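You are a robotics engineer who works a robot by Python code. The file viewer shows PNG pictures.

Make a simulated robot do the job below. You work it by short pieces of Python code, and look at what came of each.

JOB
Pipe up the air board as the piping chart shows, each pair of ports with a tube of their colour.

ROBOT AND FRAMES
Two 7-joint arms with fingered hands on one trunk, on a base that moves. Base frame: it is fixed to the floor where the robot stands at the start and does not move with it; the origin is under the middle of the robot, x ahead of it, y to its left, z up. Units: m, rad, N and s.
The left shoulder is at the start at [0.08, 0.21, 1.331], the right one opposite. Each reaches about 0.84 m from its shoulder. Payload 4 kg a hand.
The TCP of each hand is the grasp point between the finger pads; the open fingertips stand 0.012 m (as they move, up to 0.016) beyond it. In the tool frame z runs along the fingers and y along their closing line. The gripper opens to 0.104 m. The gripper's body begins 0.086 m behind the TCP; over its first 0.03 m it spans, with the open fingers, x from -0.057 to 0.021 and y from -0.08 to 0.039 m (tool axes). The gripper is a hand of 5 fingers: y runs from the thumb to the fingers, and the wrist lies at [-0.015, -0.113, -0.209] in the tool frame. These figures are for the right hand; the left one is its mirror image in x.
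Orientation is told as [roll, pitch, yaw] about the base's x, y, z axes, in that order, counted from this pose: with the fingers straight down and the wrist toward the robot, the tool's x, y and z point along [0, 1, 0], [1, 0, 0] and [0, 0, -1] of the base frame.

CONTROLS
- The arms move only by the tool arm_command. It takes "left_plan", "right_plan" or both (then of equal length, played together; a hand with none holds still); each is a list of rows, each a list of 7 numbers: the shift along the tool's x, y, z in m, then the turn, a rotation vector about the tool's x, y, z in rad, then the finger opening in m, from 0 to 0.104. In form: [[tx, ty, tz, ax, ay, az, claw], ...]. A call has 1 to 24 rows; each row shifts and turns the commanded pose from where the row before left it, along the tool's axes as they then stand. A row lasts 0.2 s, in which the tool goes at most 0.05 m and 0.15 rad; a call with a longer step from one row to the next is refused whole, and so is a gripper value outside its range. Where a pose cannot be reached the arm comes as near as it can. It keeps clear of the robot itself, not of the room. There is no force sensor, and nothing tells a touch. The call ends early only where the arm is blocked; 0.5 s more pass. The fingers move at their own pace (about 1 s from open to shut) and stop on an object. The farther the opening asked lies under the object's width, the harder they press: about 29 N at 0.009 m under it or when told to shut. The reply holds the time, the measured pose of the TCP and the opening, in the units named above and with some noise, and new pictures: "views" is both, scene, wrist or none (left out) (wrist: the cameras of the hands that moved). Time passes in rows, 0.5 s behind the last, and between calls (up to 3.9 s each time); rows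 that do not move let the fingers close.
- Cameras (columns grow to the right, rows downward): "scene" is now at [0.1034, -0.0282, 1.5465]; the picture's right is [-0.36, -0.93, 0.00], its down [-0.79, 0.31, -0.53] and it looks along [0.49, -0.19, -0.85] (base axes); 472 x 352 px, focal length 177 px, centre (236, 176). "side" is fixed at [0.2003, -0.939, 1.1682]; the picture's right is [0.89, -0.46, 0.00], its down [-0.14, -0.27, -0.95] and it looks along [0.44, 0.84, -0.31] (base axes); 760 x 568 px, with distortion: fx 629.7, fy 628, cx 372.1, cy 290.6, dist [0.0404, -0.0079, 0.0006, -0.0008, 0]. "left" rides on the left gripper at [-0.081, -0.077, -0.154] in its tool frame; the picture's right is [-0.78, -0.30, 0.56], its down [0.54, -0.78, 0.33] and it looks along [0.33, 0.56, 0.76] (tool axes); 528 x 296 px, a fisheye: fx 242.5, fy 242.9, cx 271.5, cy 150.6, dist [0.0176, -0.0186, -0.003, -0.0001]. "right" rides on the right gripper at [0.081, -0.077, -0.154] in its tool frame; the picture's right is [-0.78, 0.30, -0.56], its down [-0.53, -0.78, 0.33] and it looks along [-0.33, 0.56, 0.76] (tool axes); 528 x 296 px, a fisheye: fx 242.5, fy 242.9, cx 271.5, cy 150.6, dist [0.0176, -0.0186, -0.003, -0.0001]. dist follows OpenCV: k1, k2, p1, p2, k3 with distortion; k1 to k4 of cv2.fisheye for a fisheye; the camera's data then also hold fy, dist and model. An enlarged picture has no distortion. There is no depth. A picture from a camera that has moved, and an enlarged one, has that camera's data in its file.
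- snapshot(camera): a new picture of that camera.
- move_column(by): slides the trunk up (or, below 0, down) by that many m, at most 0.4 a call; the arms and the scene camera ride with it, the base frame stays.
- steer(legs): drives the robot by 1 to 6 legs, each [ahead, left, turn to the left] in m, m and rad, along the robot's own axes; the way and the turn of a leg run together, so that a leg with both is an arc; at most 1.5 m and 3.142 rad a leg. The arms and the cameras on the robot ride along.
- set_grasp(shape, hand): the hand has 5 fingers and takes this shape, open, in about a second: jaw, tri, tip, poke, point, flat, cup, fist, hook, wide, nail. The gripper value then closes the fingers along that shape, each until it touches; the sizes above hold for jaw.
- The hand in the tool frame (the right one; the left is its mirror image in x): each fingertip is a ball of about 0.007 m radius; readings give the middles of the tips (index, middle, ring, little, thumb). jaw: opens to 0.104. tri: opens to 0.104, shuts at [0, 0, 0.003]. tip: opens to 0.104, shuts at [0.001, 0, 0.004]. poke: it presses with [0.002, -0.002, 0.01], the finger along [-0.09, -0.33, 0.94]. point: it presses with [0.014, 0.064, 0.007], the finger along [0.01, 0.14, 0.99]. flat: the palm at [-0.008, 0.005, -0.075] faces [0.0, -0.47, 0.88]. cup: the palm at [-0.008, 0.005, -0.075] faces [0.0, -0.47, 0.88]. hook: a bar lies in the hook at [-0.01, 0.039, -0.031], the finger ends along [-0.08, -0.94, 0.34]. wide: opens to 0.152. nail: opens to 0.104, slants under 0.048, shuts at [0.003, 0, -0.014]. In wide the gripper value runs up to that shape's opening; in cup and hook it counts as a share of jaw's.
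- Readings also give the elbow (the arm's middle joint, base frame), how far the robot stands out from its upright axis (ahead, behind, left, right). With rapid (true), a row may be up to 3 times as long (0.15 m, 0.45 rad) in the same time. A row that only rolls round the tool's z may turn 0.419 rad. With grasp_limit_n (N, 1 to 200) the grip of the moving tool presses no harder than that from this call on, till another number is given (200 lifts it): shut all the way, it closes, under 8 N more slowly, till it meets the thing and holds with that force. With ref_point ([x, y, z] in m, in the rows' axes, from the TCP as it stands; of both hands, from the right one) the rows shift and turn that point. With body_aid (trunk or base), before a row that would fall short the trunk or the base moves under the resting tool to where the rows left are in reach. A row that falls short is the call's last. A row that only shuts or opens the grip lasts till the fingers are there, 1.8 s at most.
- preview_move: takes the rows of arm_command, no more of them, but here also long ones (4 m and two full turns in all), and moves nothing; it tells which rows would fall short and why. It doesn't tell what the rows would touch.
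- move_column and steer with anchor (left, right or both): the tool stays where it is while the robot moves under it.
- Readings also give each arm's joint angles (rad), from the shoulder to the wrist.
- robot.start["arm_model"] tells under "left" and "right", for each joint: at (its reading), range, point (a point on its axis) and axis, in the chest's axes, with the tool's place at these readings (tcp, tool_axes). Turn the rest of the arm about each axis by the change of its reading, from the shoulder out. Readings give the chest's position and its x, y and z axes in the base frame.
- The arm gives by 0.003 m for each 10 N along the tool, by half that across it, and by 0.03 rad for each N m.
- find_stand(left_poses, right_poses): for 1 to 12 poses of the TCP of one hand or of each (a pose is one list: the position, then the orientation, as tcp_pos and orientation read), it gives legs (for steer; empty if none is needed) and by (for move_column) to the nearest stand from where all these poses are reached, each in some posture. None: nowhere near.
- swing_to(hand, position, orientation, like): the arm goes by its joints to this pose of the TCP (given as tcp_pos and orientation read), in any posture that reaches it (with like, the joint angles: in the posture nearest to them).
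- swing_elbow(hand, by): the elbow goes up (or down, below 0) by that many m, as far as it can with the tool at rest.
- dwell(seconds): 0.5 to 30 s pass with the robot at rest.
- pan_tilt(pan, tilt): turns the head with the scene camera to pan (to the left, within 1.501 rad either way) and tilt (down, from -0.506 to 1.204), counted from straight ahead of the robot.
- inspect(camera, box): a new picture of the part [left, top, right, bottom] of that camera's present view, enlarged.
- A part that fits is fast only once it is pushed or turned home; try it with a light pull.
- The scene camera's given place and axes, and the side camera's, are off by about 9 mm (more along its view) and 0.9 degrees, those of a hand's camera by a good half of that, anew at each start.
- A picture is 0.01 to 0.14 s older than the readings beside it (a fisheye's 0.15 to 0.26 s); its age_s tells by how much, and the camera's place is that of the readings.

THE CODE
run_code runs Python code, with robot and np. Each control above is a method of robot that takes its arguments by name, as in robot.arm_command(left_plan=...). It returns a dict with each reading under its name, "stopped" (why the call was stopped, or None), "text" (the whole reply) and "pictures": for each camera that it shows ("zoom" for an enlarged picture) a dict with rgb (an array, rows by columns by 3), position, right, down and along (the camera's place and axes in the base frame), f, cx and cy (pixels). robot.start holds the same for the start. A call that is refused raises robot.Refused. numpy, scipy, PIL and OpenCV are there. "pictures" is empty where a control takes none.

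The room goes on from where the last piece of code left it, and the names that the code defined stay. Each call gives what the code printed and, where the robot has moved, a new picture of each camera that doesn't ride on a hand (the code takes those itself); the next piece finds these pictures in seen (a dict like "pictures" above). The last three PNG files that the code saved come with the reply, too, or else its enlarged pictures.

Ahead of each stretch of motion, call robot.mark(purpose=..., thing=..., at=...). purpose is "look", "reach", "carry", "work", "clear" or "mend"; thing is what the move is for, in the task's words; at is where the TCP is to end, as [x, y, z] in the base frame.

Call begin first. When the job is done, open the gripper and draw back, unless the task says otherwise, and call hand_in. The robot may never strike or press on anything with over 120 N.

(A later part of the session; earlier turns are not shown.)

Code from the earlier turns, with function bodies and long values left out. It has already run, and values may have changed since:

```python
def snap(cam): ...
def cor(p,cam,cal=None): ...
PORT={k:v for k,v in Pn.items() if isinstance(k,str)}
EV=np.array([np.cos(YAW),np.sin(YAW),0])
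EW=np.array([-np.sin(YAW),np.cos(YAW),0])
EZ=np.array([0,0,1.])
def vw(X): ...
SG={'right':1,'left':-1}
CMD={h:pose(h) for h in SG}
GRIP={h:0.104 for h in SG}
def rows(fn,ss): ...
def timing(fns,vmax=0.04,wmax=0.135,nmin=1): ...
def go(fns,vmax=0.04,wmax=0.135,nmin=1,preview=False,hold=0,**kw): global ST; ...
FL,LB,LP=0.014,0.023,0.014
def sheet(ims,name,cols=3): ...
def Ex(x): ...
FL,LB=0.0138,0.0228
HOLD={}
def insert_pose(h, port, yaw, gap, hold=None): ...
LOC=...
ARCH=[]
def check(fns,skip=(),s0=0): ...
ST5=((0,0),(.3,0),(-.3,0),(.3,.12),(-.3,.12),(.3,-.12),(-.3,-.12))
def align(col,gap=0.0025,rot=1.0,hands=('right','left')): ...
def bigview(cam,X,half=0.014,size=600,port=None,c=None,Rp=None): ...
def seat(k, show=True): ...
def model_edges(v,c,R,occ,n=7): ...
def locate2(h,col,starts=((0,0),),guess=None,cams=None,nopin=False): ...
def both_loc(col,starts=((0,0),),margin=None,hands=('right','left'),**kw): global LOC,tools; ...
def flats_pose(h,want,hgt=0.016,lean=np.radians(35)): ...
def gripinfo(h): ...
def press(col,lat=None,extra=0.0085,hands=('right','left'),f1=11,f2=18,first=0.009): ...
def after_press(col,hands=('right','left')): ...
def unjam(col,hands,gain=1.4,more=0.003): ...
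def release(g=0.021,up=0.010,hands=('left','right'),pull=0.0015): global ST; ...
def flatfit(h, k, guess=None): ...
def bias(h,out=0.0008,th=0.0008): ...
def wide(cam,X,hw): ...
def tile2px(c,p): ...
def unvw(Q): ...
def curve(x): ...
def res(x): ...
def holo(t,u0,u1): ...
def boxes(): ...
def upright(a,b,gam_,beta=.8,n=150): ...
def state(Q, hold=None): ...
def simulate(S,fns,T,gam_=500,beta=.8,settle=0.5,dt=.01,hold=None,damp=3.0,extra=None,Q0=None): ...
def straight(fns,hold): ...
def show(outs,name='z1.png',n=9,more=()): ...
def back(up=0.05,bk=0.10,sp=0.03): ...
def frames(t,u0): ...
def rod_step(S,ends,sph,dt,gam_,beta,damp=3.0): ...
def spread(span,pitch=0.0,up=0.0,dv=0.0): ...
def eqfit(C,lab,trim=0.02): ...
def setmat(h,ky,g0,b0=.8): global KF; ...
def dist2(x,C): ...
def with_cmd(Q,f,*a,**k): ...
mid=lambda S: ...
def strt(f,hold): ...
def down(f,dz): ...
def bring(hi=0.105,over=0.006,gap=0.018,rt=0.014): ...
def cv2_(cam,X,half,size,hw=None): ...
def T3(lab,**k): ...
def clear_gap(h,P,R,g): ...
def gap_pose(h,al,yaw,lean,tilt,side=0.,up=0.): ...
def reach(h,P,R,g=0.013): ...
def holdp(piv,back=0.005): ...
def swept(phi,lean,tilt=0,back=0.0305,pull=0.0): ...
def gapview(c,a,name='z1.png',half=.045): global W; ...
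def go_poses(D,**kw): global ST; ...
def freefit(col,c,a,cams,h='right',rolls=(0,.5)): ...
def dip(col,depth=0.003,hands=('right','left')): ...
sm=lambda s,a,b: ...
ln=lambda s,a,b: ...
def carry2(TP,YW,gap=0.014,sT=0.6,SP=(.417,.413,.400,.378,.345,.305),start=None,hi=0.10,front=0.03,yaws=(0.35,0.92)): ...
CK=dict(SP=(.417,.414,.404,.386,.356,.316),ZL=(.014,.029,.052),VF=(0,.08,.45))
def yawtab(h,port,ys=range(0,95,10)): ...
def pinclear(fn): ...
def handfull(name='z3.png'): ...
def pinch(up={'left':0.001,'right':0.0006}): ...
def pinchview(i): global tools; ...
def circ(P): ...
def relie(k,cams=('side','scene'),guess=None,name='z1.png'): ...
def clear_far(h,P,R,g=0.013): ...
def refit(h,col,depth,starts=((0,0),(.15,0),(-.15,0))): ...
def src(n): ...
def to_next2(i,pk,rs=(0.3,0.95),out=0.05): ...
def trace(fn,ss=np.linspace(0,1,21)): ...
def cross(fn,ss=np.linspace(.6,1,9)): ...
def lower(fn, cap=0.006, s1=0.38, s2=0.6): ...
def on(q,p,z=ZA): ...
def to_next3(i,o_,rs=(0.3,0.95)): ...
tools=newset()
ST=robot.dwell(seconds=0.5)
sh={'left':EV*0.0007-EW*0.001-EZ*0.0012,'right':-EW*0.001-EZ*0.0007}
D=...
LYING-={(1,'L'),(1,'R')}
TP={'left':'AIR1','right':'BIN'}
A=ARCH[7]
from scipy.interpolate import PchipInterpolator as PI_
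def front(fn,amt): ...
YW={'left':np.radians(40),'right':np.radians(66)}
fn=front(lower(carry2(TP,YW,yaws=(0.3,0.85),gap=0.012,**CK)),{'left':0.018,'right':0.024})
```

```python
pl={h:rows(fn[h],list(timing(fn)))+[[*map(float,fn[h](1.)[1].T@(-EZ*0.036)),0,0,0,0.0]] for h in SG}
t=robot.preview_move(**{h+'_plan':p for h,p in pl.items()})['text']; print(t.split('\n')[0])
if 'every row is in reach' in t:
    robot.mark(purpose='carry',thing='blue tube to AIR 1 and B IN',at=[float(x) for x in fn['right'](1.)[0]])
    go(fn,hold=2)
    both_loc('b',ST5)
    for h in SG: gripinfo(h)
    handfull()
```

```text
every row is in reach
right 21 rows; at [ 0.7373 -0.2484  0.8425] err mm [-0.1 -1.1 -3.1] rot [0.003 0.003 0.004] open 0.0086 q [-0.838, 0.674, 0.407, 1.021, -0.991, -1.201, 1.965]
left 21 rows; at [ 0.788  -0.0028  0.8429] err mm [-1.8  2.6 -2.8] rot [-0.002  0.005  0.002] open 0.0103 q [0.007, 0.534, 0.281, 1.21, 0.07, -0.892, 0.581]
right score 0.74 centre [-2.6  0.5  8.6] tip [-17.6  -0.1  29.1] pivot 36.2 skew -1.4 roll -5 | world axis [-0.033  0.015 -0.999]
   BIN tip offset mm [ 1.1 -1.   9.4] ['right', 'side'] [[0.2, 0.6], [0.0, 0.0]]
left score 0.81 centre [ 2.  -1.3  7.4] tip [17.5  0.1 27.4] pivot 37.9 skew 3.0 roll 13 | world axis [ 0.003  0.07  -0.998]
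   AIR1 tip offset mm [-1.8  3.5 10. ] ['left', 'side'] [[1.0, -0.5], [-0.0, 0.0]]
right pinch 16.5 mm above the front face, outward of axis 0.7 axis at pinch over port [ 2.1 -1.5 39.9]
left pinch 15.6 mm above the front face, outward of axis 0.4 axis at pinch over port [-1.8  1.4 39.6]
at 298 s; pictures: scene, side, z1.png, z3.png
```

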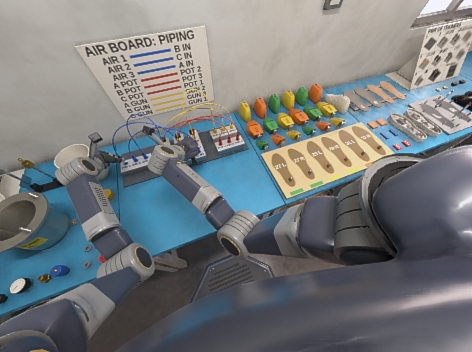

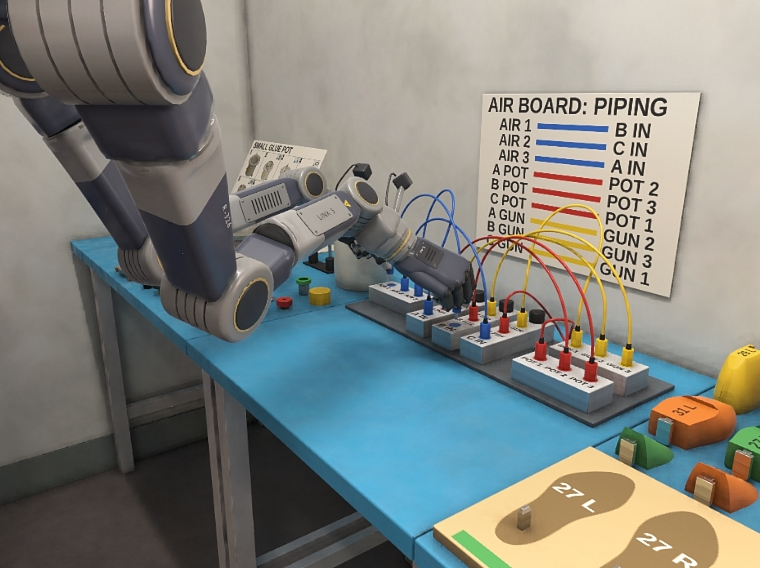

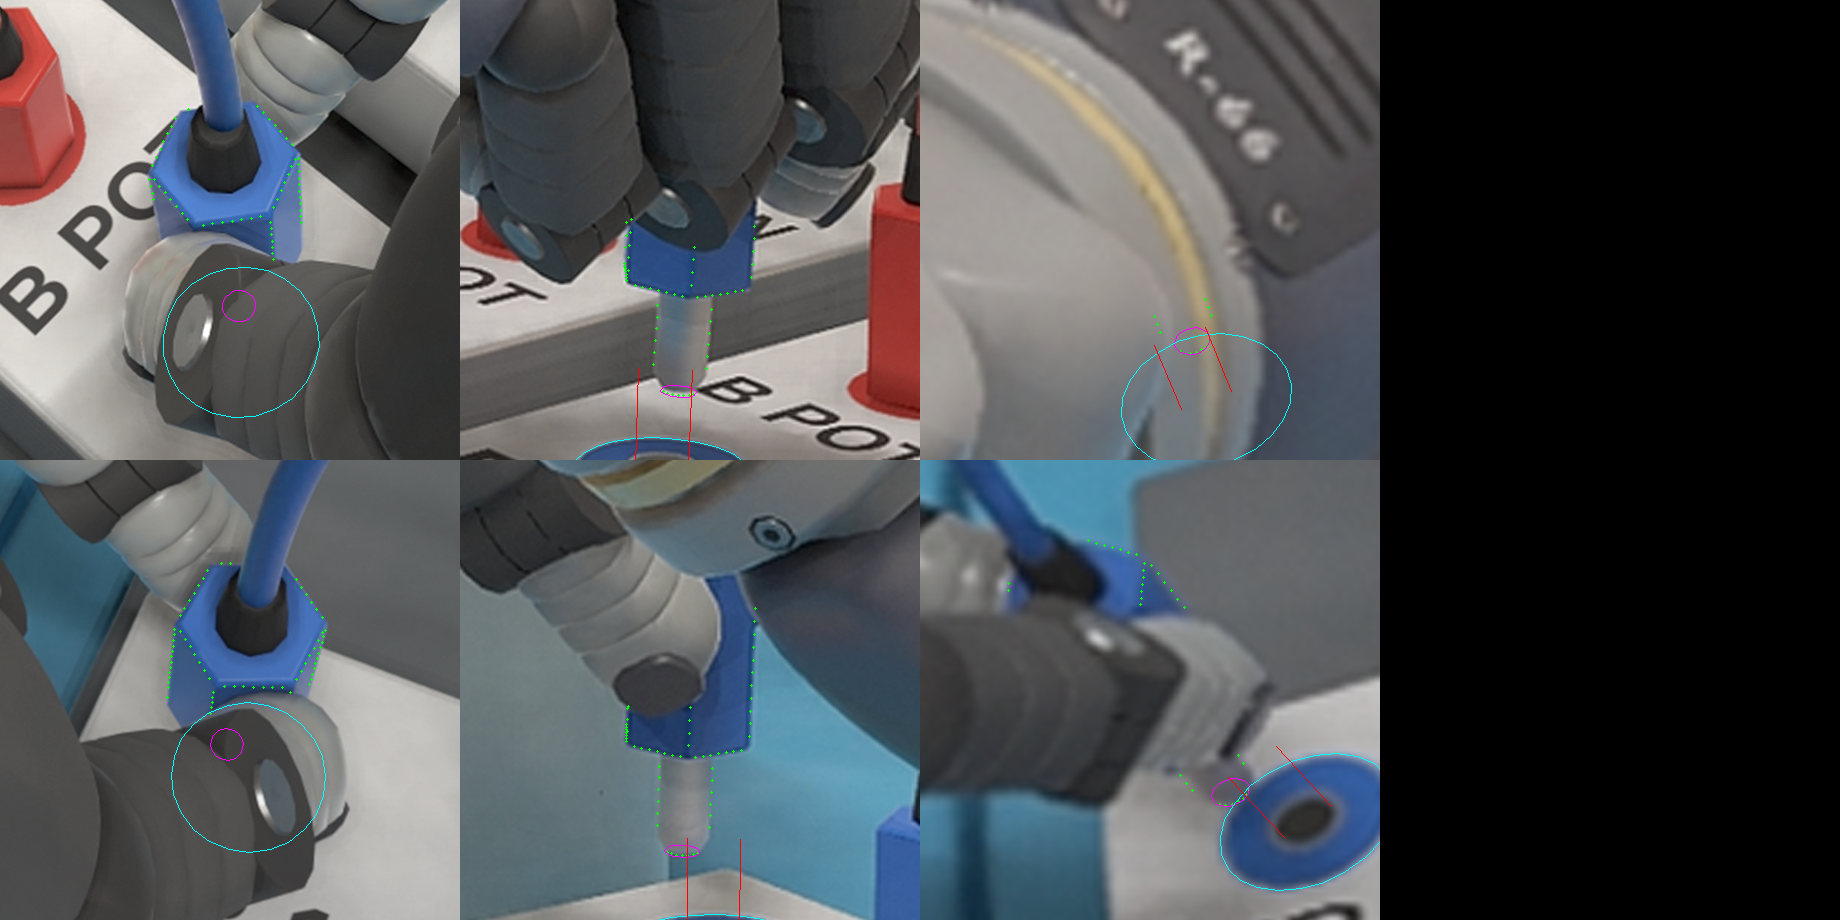

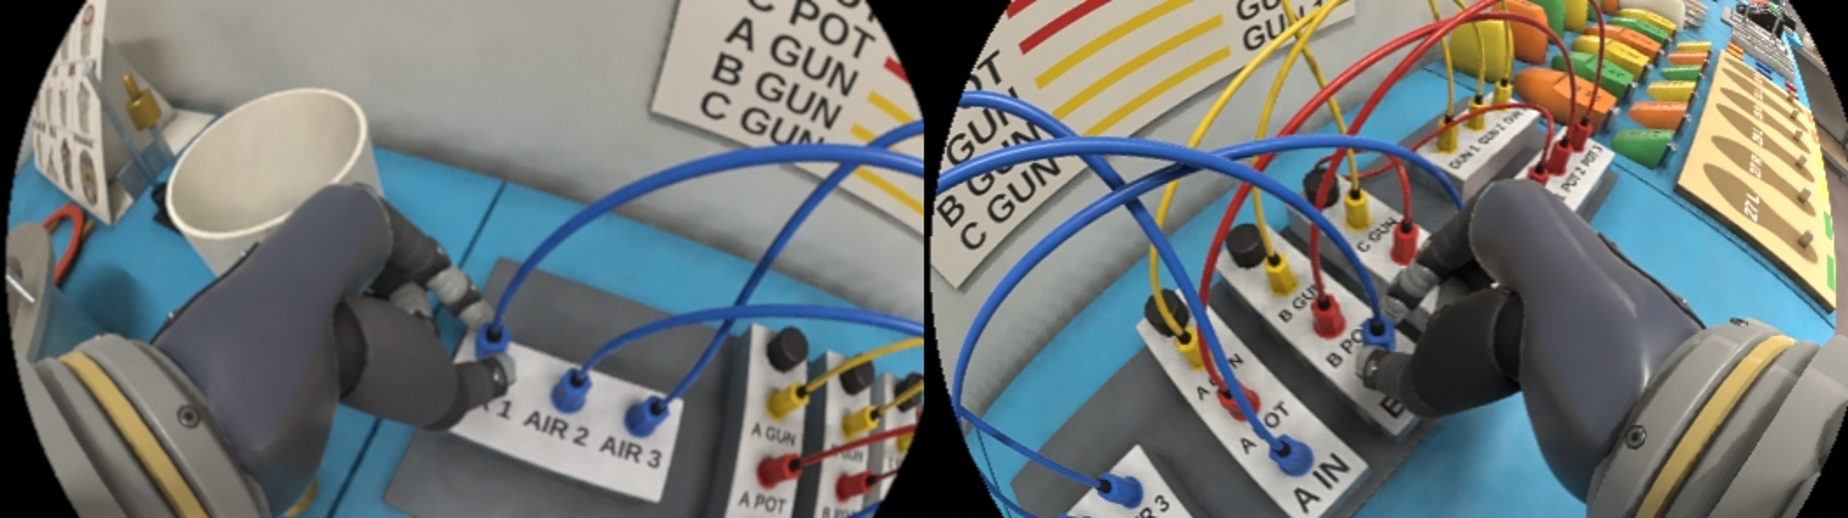

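```python
robot.mark(purpose='work',thing='blue tube plugs into AIR 1 and B IN',at=[float(x) for x in insert_pose('right','BIN',YW['right'],-0.013)[0]])
align('b',gap=0.0035)
for h in SG: gripinfo(h)
```

```text
hands apart 0.103 s=0.00 {'right': '0.0236 CIN s=1.00 / 0.0049 arch7 s=0.00', 'left': '0.0201 cup s=1.00 / 0.0273 arch7 s=0.78'}
right 3 rows; at [ 0.7363 -0.2464  0.8384] err mm [0.2 0.8 0.8] rot [ 0.     0.002 -0.002] open 0.0086 q [-0.848, 0.649, 0.389, 1.012, -1.026, -1.182, 2.019]
left 3 rows; at [ 0.7899 -0.0045  0.836 ] err mm [-0.5 -1.  -0.1] rot [-0.006  0.004 -0.003] open 0.0103 q [0.023, 0.546, 0.298, 1.164, 0.15, -0.887, 0.557]
right score 0.81 centre [-3.5  0.   9.3] tip [-18.3  -0.8  29.9] pivot 35.7 skew -1.8 roll -5 | world axis [ 0.004  0.009 -1.   ]
   BIN tip offset mm [0.3 0.8 3.1] ['right', 'side'] [[-0.2, -0.4], [-0.0, 0.0]]
left score 0.77 centre [ 1.3 -1.3  7.6] tip [16.9 -0.3 27.7] pivot 37.9 skew 2.4 roll 13 | world axis [-0.013 -0.013 -1.   ]
   AIR1 tip offset mm [-0.3 -2.1  3.8] ['left', 'scene'] [[0.4, -0.1], [-0.0, 0.1]]
right pinch 17.6 mm above the front face, outward of axis 0.4 axis at pinch over port [ 0.2  0.5 34.7]
left pinch 15.5 mm above the front face, outward of axis 1.0 axis at pinch over port [ 0.1 -1.7 33.3]
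at 299 s; pictures: scene, side, z1.png
```

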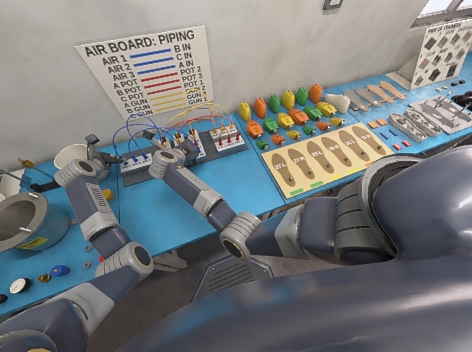

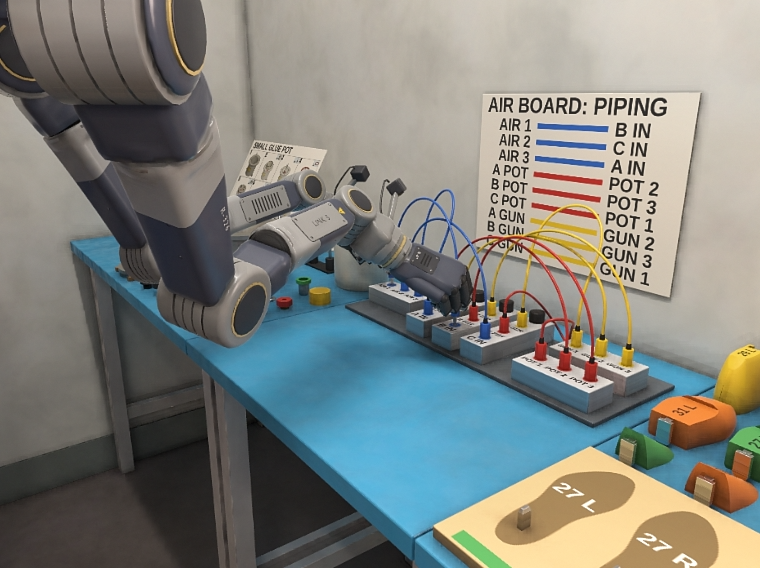

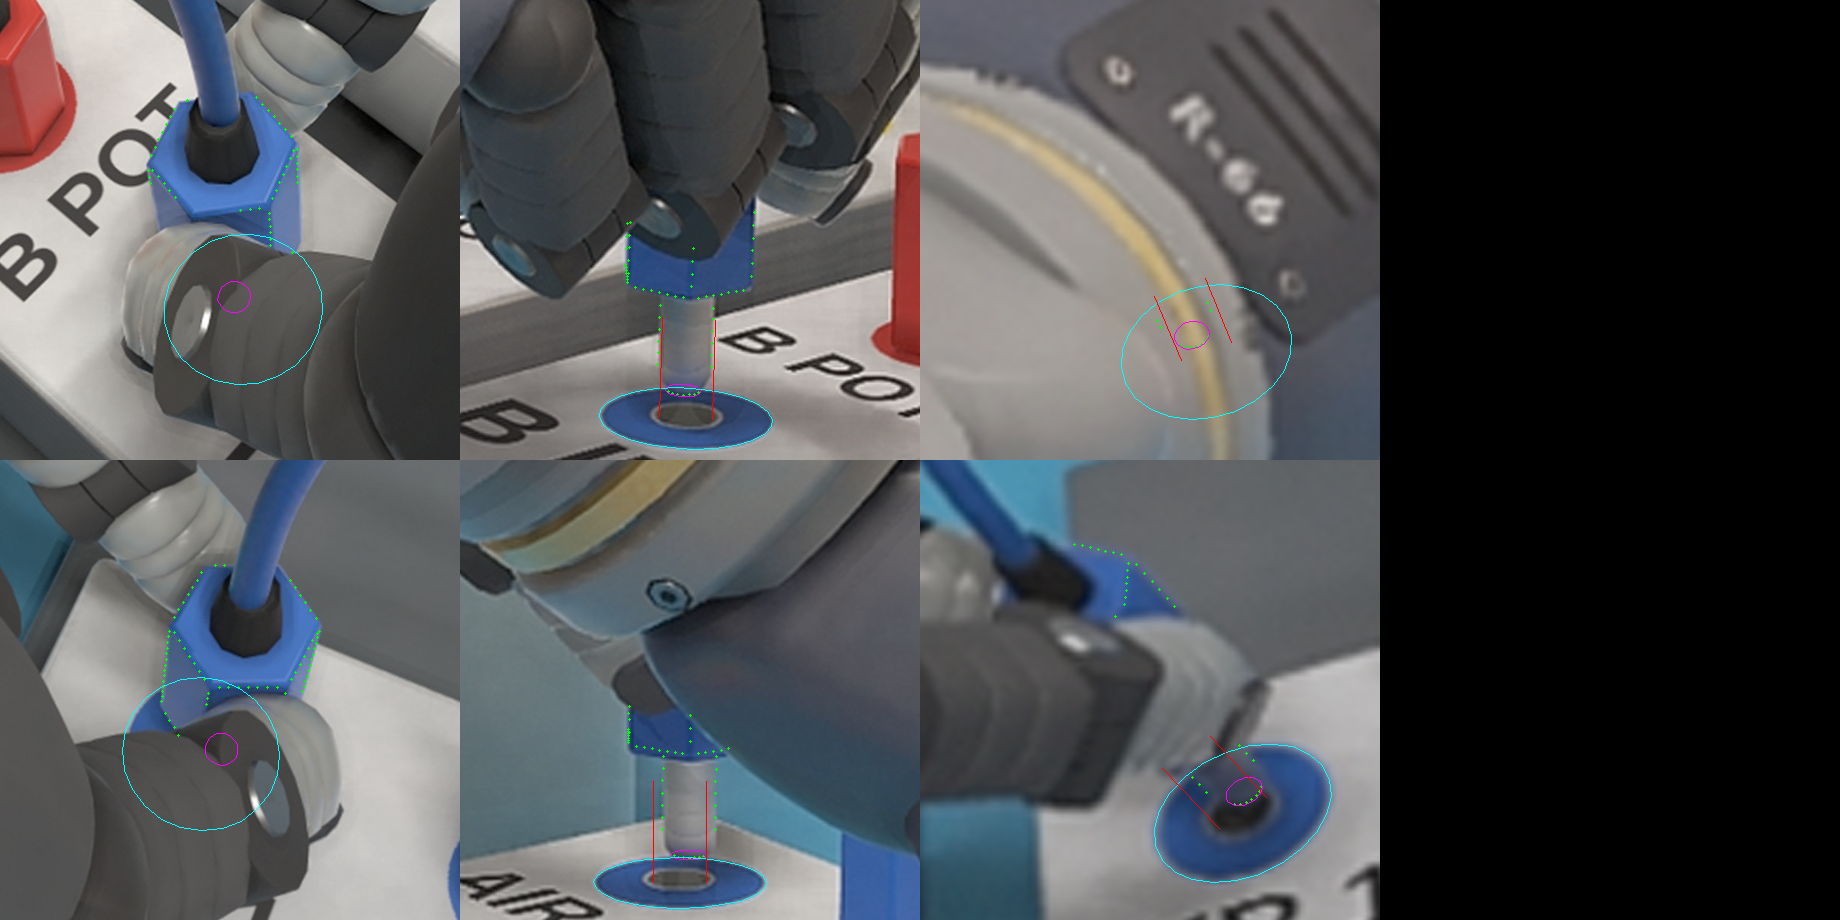

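```python
dip('b',0.0036)
```

```text
right at [ 0.7361 -0.2481  0.8322] err mm [-0.3 -0.4  0.6] rot [ 0.001 -0.002 -0.   ] open 0.0097 
left at [ 0.7902 -0.0015  0.8275] err mm [-0.1  1.1 -1.3] rot [ 0.    -0.002  0.003] open 0.0103 
[[-0.0011, 0.0116, 0.0041], [0.0004, -0.0144, 0.0035]] [[0.0005, 0.0134, 0.0042], [-0.0011, -0.013, 0.0031]]
right score 0.63 centre [-2.9 -0.1  7.8] tip [-19.2   0.1  27.3] pivot 40.0 skew 0.5 roll -5 | world axis [-0.045 -0.058 -0.997]
   BIN tip offset mm [-1.3 -2.  -1.1] ['right', 'side'] [[-0.0, -0.3], [-0.0, 0.0]]
left score 0.77 centre [1.3 0.  8.2] tip [17.6  2.4 27.5] pivot 40.2 skew 5.3 roll 16 | world axis [ 0.003  0.051 -0.999]
   AIR1 tip offset mm [ 2.1  2.1 -5.1] ['left', 'scene'] [[0.1, 0.2], [-0.1, -0.0]]
right pinch 16.2 mm above the front face, outward of axis 0.7 axis at pinch over port [ 0.1 -0.3 29.1]
left pinch 15.9 mm above the front face, outward of axis 1.5 axis at pinch over port [ 1.9  0.6 24.8]
at 300 s; pictures: scene, side, z1.png
```

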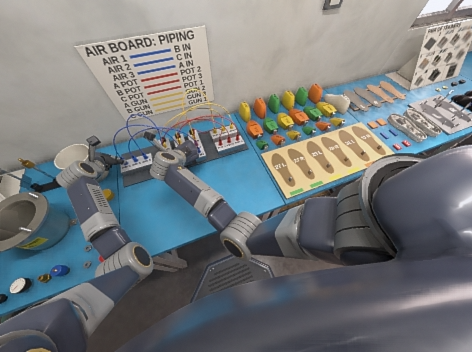

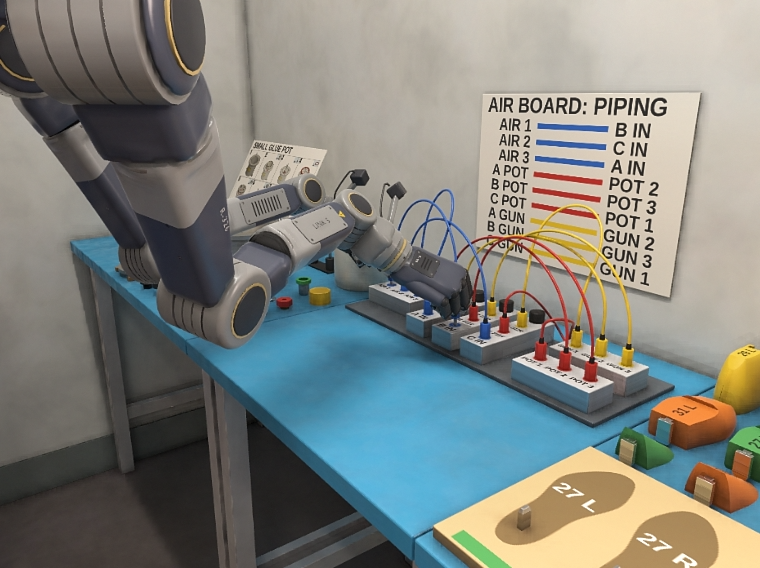

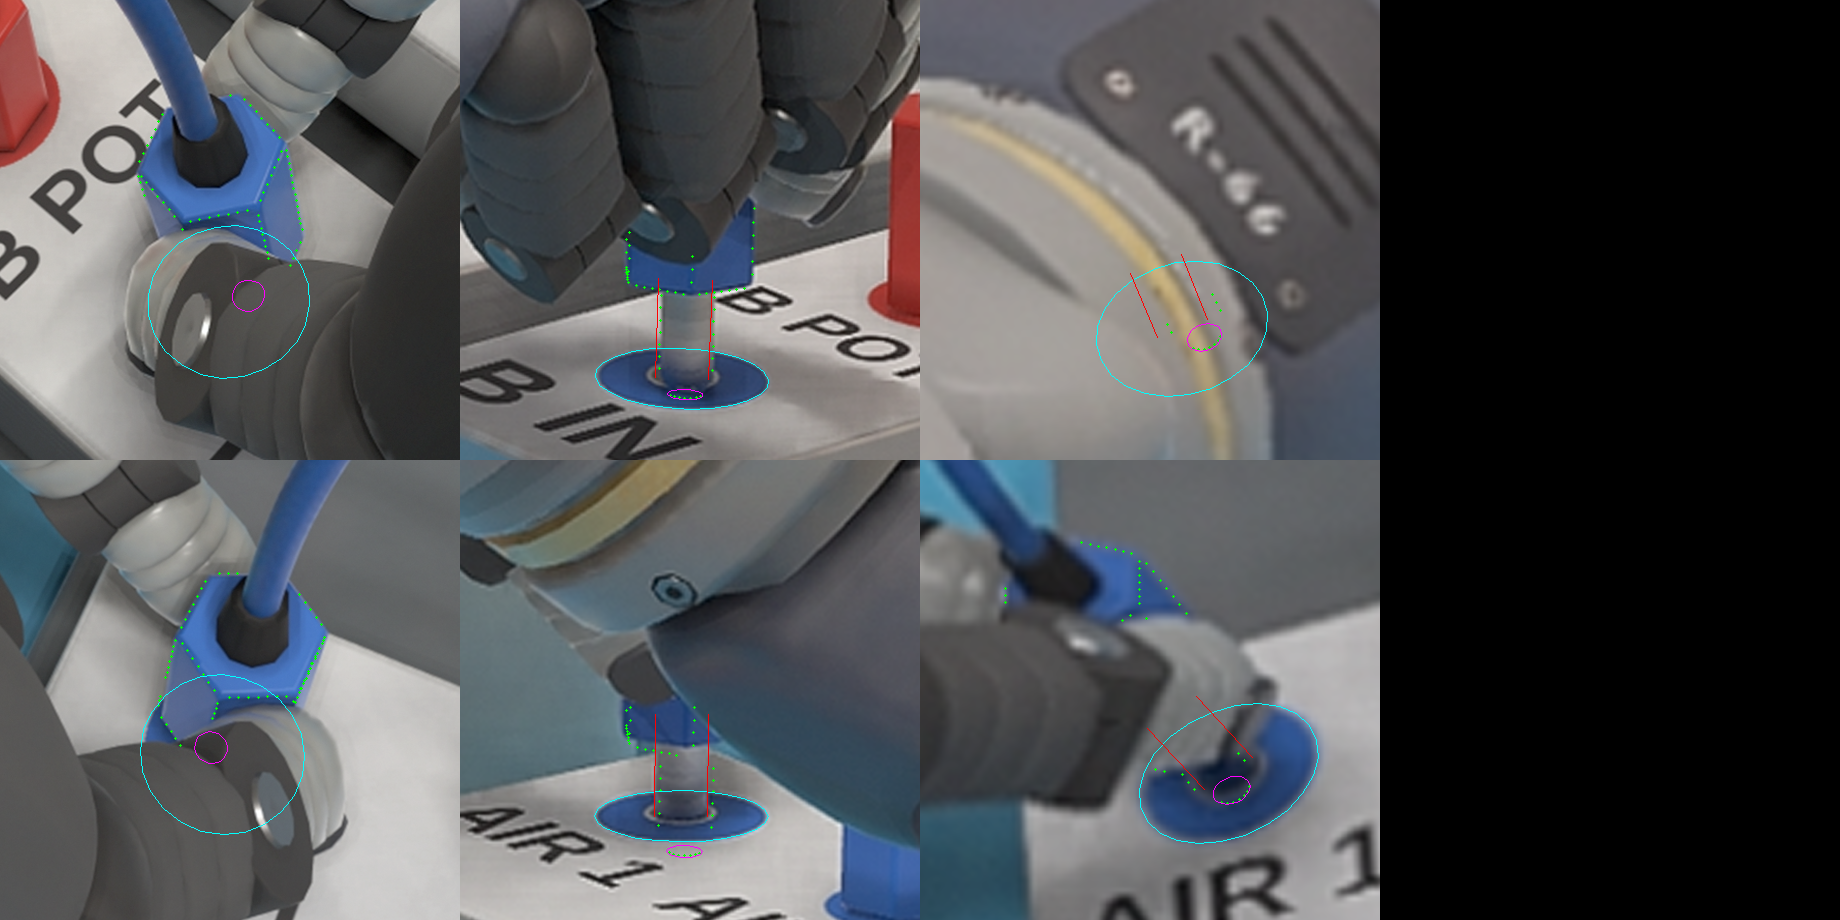

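```python
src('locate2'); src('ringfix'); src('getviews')
sheet([bigview('side',PORT['BIN']+EZ*.006,.013,640,port='BIN'),bigview('side',PORT['AIR1']+EZ*.006,.013,640,port='AIR1'),bigview('scene',PORT['AIR1']+EZ*.006,.02,640,port='AIR1')],'z2.png',3)
sheet([bigview('right',PORT['BIN']+EZ*.015,.03,900,port='BIN'),bigview('left',PORT['AIR1']+EZ*.015,.03,900,port='AIR1')],'z3.png',2)
```

```text
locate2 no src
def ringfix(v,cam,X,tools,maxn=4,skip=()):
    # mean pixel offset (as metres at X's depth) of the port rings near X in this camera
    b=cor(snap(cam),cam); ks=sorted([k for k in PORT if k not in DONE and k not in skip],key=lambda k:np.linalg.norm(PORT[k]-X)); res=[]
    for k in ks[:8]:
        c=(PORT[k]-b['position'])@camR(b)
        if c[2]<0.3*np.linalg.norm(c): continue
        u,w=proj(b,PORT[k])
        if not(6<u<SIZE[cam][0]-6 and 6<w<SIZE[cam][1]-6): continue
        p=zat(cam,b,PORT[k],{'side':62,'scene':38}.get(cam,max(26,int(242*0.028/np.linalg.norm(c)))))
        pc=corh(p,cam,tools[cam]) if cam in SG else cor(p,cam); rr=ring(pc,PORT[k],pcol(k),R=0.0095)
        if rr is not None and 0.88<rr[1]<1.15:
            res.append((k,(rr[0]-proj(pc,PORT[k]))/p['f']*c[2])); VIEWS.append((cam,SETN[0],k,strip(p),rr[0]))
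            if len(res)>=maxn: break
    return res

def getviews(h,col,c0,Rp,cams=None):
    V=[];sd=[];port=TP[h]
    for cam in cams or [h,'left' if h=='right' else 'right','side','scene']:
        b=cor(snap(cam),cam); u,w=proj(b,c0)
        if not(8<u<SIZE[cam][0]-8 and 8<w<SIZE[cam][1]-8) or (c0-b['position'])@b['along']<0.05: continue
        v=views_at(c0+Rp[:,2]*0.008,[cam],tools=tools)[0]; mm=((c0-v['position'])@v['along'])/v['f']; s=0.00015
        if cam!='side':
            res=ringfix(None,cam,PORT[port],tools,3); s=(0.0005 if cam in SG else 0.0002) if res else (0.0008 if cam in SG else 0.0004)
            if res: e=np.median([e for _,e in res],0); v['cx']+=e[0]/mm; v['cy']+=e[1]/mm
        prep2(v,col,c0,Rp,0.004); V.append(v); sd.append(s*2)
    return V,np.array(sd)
at 300 s; pictures: z2.png, z3.png
```

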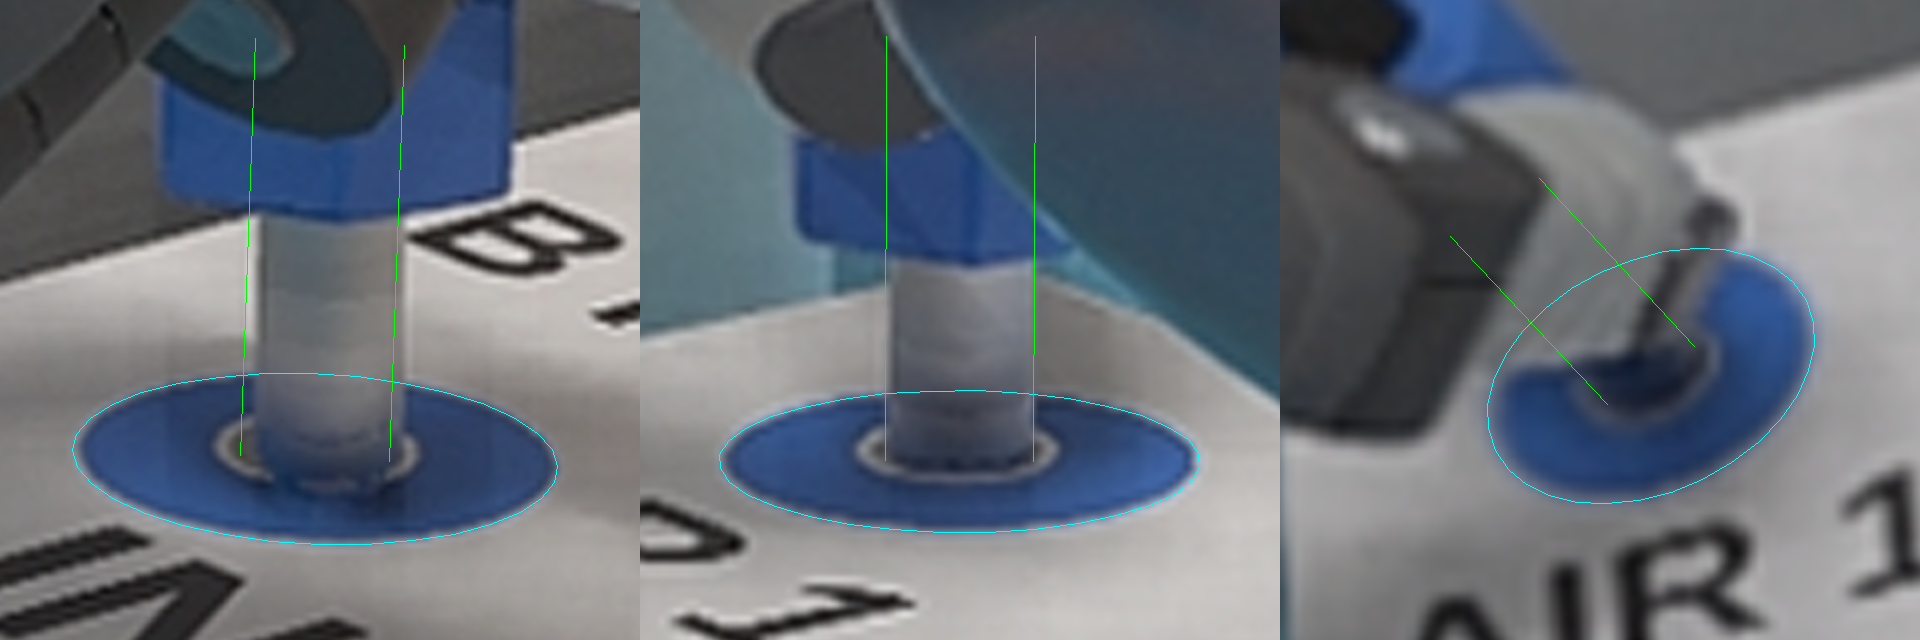

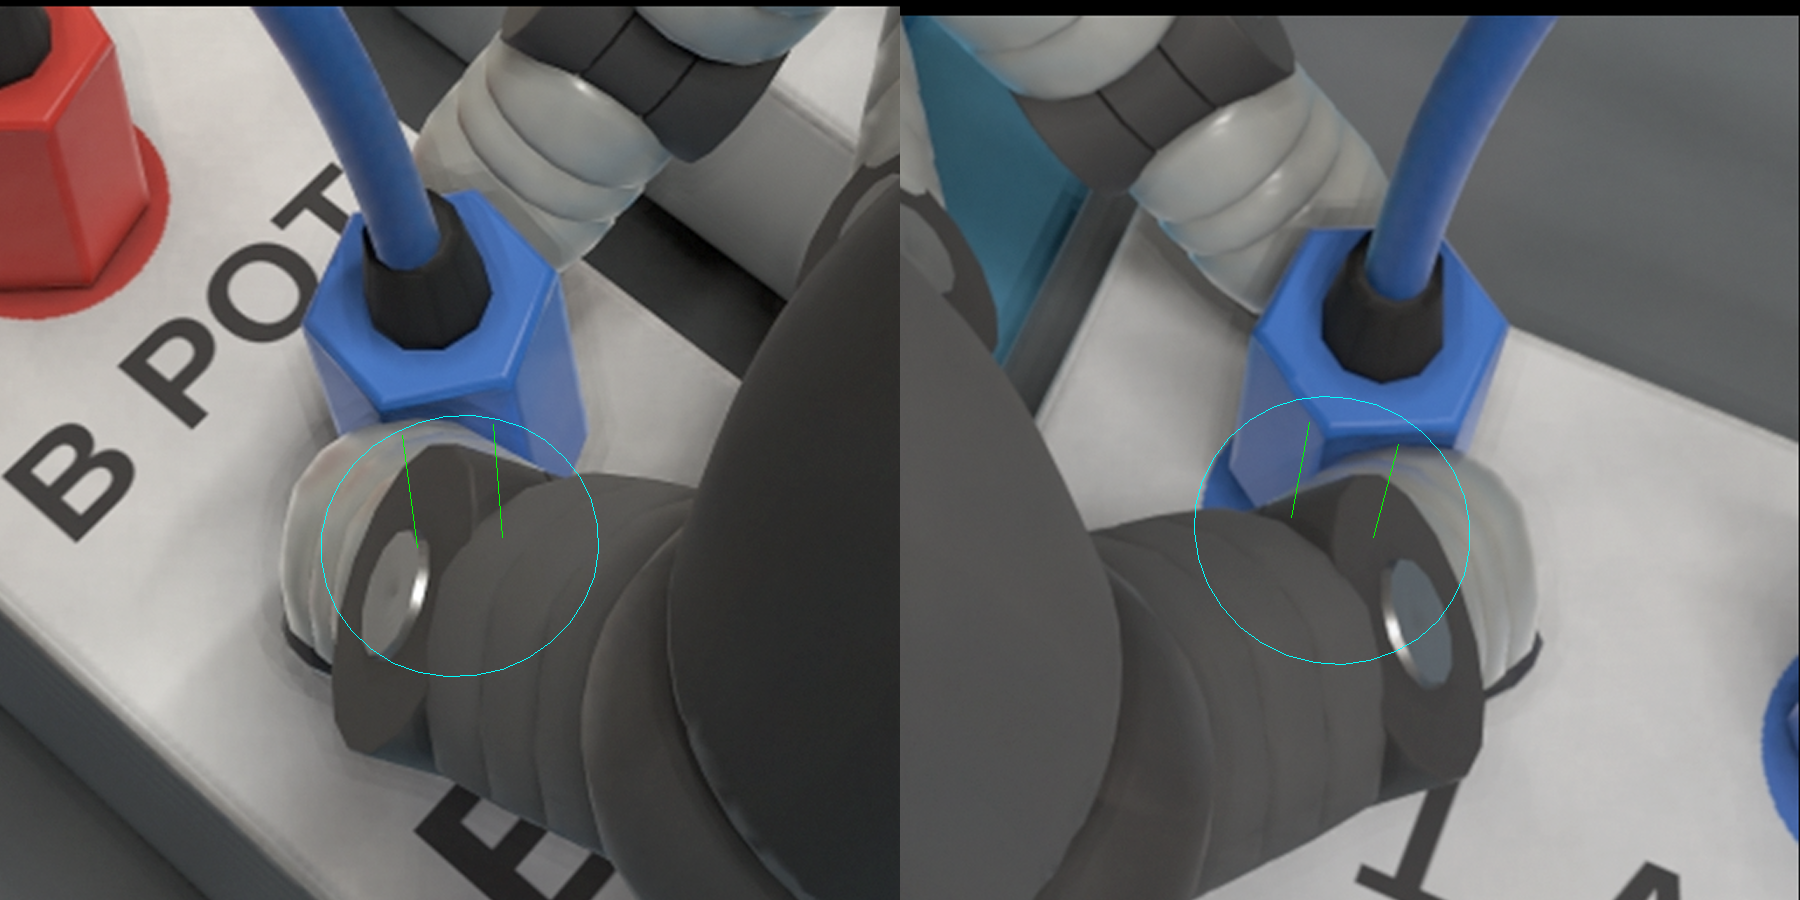

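```python
refit('left','b',0.0037); imsL=LOC['left'][2]
h='right'; P,R=tools[h]; best=None
sv=PORT['BIN']-cor(snap('side'),'side')['position']; sv[2]=0; sv/=np.linalg.norm(sv); rt=np.cross(sv,EZ); tip=PORT['BIN']-sv*0.0025+rt*0.00065; print('tip',np.round(vw(tip-PORT['BIN'])*1000,1),'view dir',vw(sv))
Rq0=LOC[h][1]
for ang in (0.07,0.11,0.15,0.19):
    a=-EZ*np.cos(ang)-sv*np.sin(ang); Rw=Ex(np.cross(Rq0[:,2],a))@Rq0; c=tip-Rw[:,2]*(LB/2+LP); HOLD[h]=(R.T@(c-P),R.T@Rw)
    L_=locate2(h,'b',((0,0),(.15,0),(-.15,0))); globals()['LL%d'%int(ang*100)]=L_
sheet(imsL+LL11[2]+LL15[2],'z1.png',3)
```

```text
left score 0.77 centre [ 1.2 -0.1  8. ] tip [17.5  2.4 27.3] pivot 40.1 skew 5.5 roll 16 | world axis [ 0.007  0.051 -0.999]
   AIR1 tip offset mm [ 2.   2.1 -4.8] ['left', 'scene'] [[0.2, 0.2], [-0.1, -0.0]]
left pinch 15.7 mm above the front face, outward of axis 1.4 axis at pinch over port [ 1.8  0.6 24.8]
tip [-1.3 -2.3  0. ] view dir [0.6888 0.725  0.    ]
right score 0.64 centre [-2.8 -0.2  7.7] tip [-19.1   0.   27.2] pivot 39.8 skew 0.6 roll -4 | world axis [-0.041 -0.058 -0.997]
   BIN tip offset mm [-1.3 -2.  -0.9] ['right', 'side'] [[-0.0, -0.3], [-0.0, 0.0]]
right score 0.63 centre [-2.8 -0.2  7.7] tip [-19.1   0.   27.2] pivot 39.9 skew 0.6 roll -5 | world axis [-0.043 -0.059 -0.997]
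   BIN tip offset mm [-1.3 -2.  -1. ] ['right', 'side'] [[0.0, -0.3], [-0.0, 0.0]]
right score 0.63 centre [-2.7 -0.2  7.8] tip [-19.1  -0.   27.3] pivot 40.0 skew 0.4 roll -6 | world axis [-0.046 -0.056 -0.997]
   BIN tip offset mm [-1.3 -1.9 -1. ] ['right', 'side'] [[0.1, -0.2], [-0.0, 0.0]]
right score 0.86 centre [-2.5 -0.2  7.5] tip [-18.9  -0.5  26.9] pivot 40.1 skew -0.6 roll -2 | world axis [-0.055 -0.043 -0.998]
   BIN tip offset mm [-1.6 -1.5 -0.6] ['right'] [[0.1, 0.1]]
at 300 s; pictures: z1.png
```

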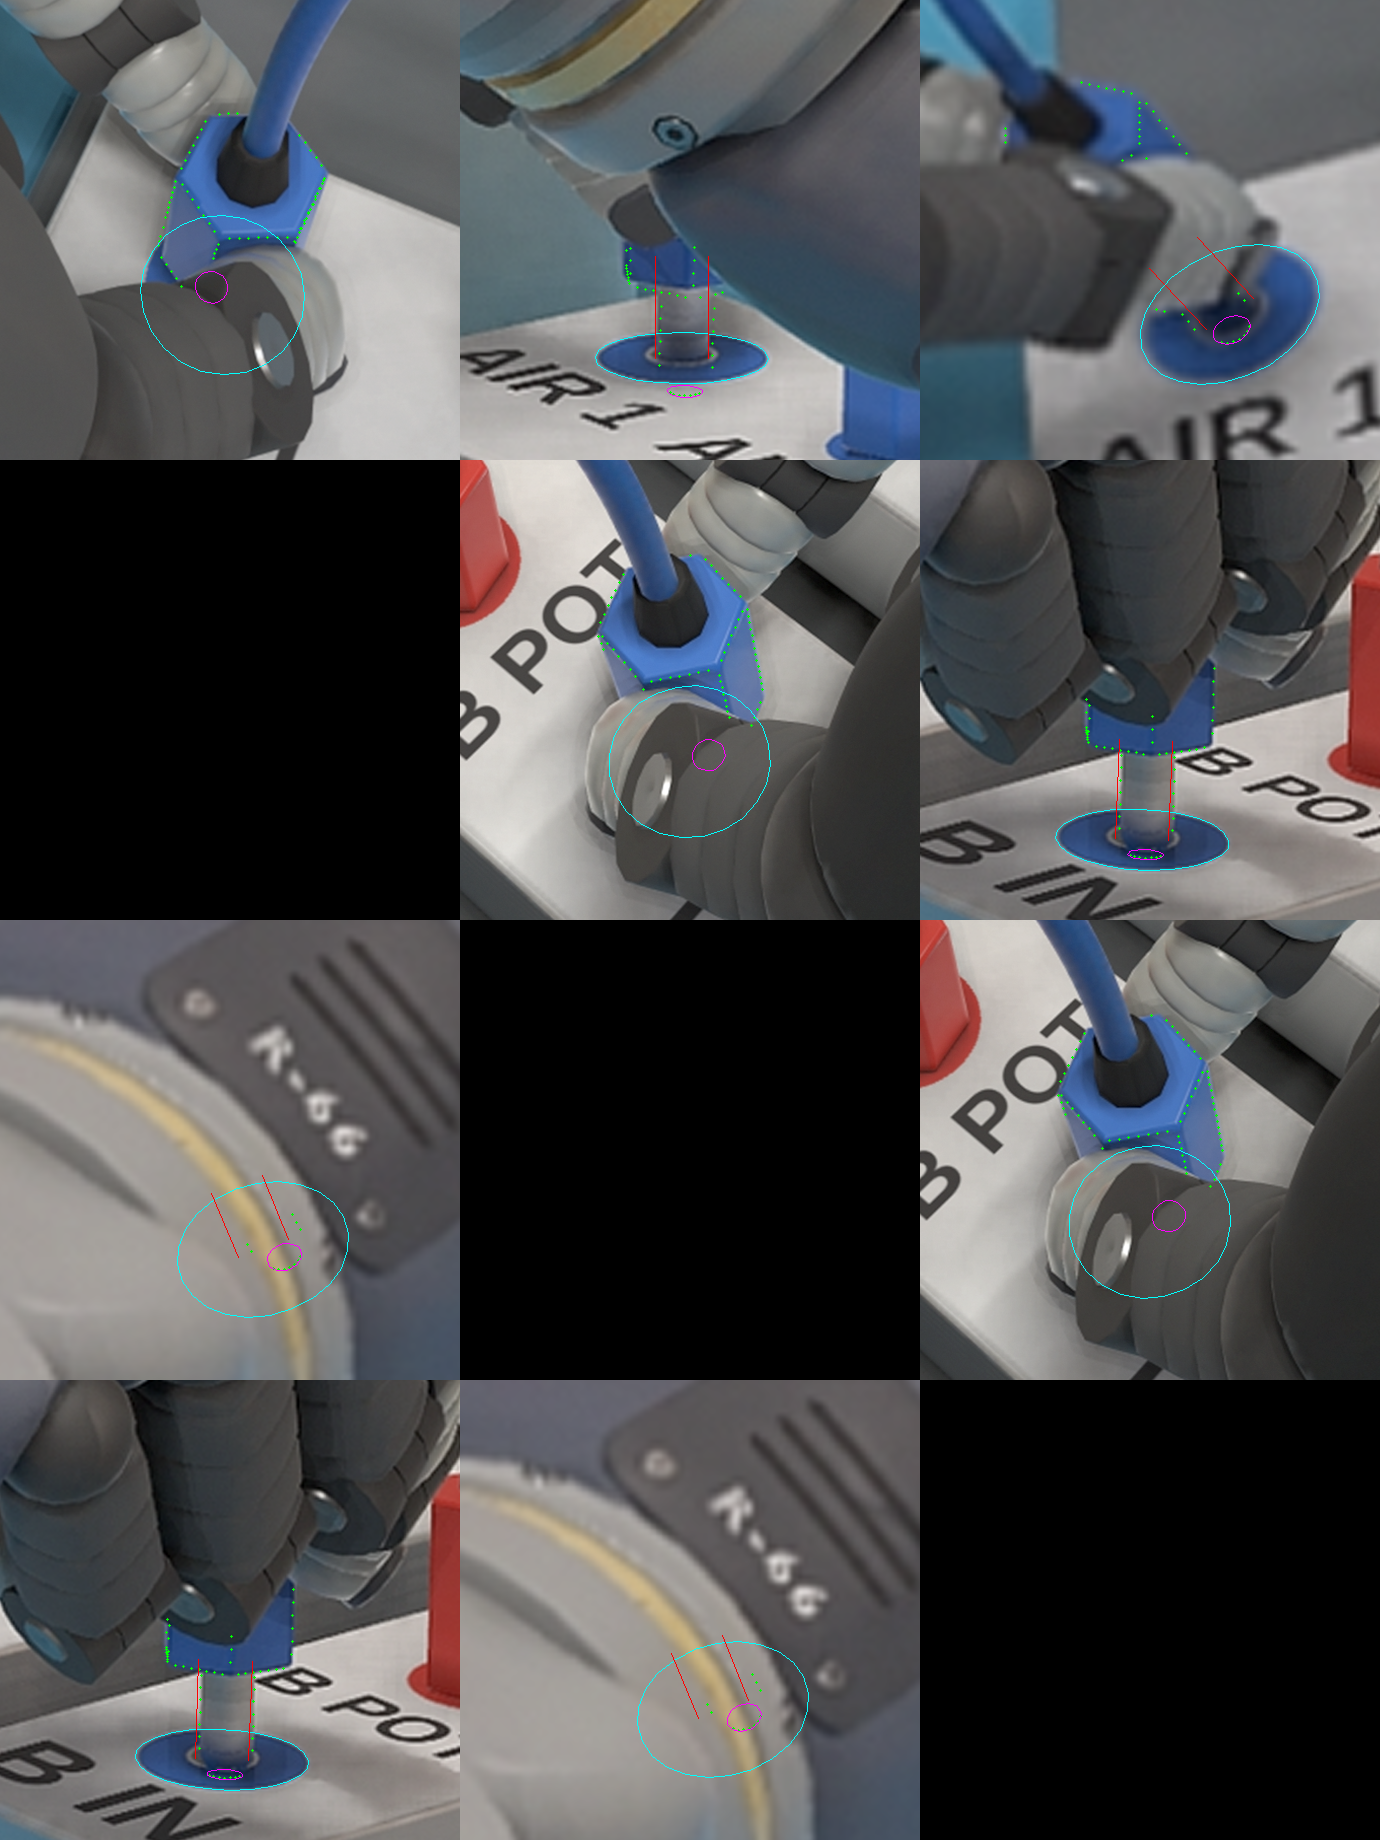

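```python
h='right'; LOC[h]=LL11; c,Rq=LOC[h][:2]; P,R=tools[h]; HOLD[h]=(R.T@(c-P),R.T@Rq); CMD[h]=(P,R)
robot.mark(purpose='mend',thing='blue plug off the rim of B IN',at=[float(x) for x in P+EZ*0.004])
tip=c+Rq[:,2]*(LB/2+LP); ax=np.cross(Rq[:,2],-EZ)*0.7; Q=Ex(ax); R1=Q@R
P1=tip+Q@(P-tip)-(tip-PORT['BIN'])*[1,1,0]*0.9+EZ*0.0045
print(np.round(vw(P1-P)*1000,1))
go_poses({h:[(P+EZ*0.003,R,0.0),(P1,R1,0.0),(P1,R1,0.0)]})
both_loc('b',starts=((0,0),(.15,0),(-.15,0)))
for h in SG: gripinfo(h)
sheet([bigview('side',PORT['BIN']+EZ*.006,.013,640,port='BIN'),bigview('side',PORT['AIR1']+EZ*.006,.013,640,port='AIR1'),bigview('right',PORT['BIN']+EZ*.015,.03,640,port='BIN')],'z2.png',3)
```

```text
[0.1 0.4 4.4]
right at [ 0.7348 -0.249   0.8363] err [-2.1 -1.4 -0.6] 0.0073 
right score 0.90 centre [-2.3  0.   8.2] tip [-18.2  -0.4  28.1] pivot 38.7 skew -0.9 roll -5 | world axis [-0.009  0.012 -1.   ]
   BIN tip offset mm [-1.2 -0.2  3.4] ['right'] [[0.1, -0.0]]
left score 0.77 centre [1.3 0.9 7.7] tip [17.5  3.6 27.1] pivot 39.8 skew 6.0 roll 17 | world axis [ 0.018  0.053 -0.998]
   AIR1 tip offset mm [ 2.9  2.5 -4.4] ['left', 'scene'] [[0.5, 0.3], [-0.2, 0.0]]
right pinch 16.4 mm above the front face, outward of axis 0.5 axis at pinch over port [-0.9 -0.6 33.9]
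left pinch 15.9 mm above the front face, outward of axis 1.1 axis at pinch over port [ 2.3  0.9 25.5]
at 301 s; pictures: scene, side, z1.png, z2.png
```

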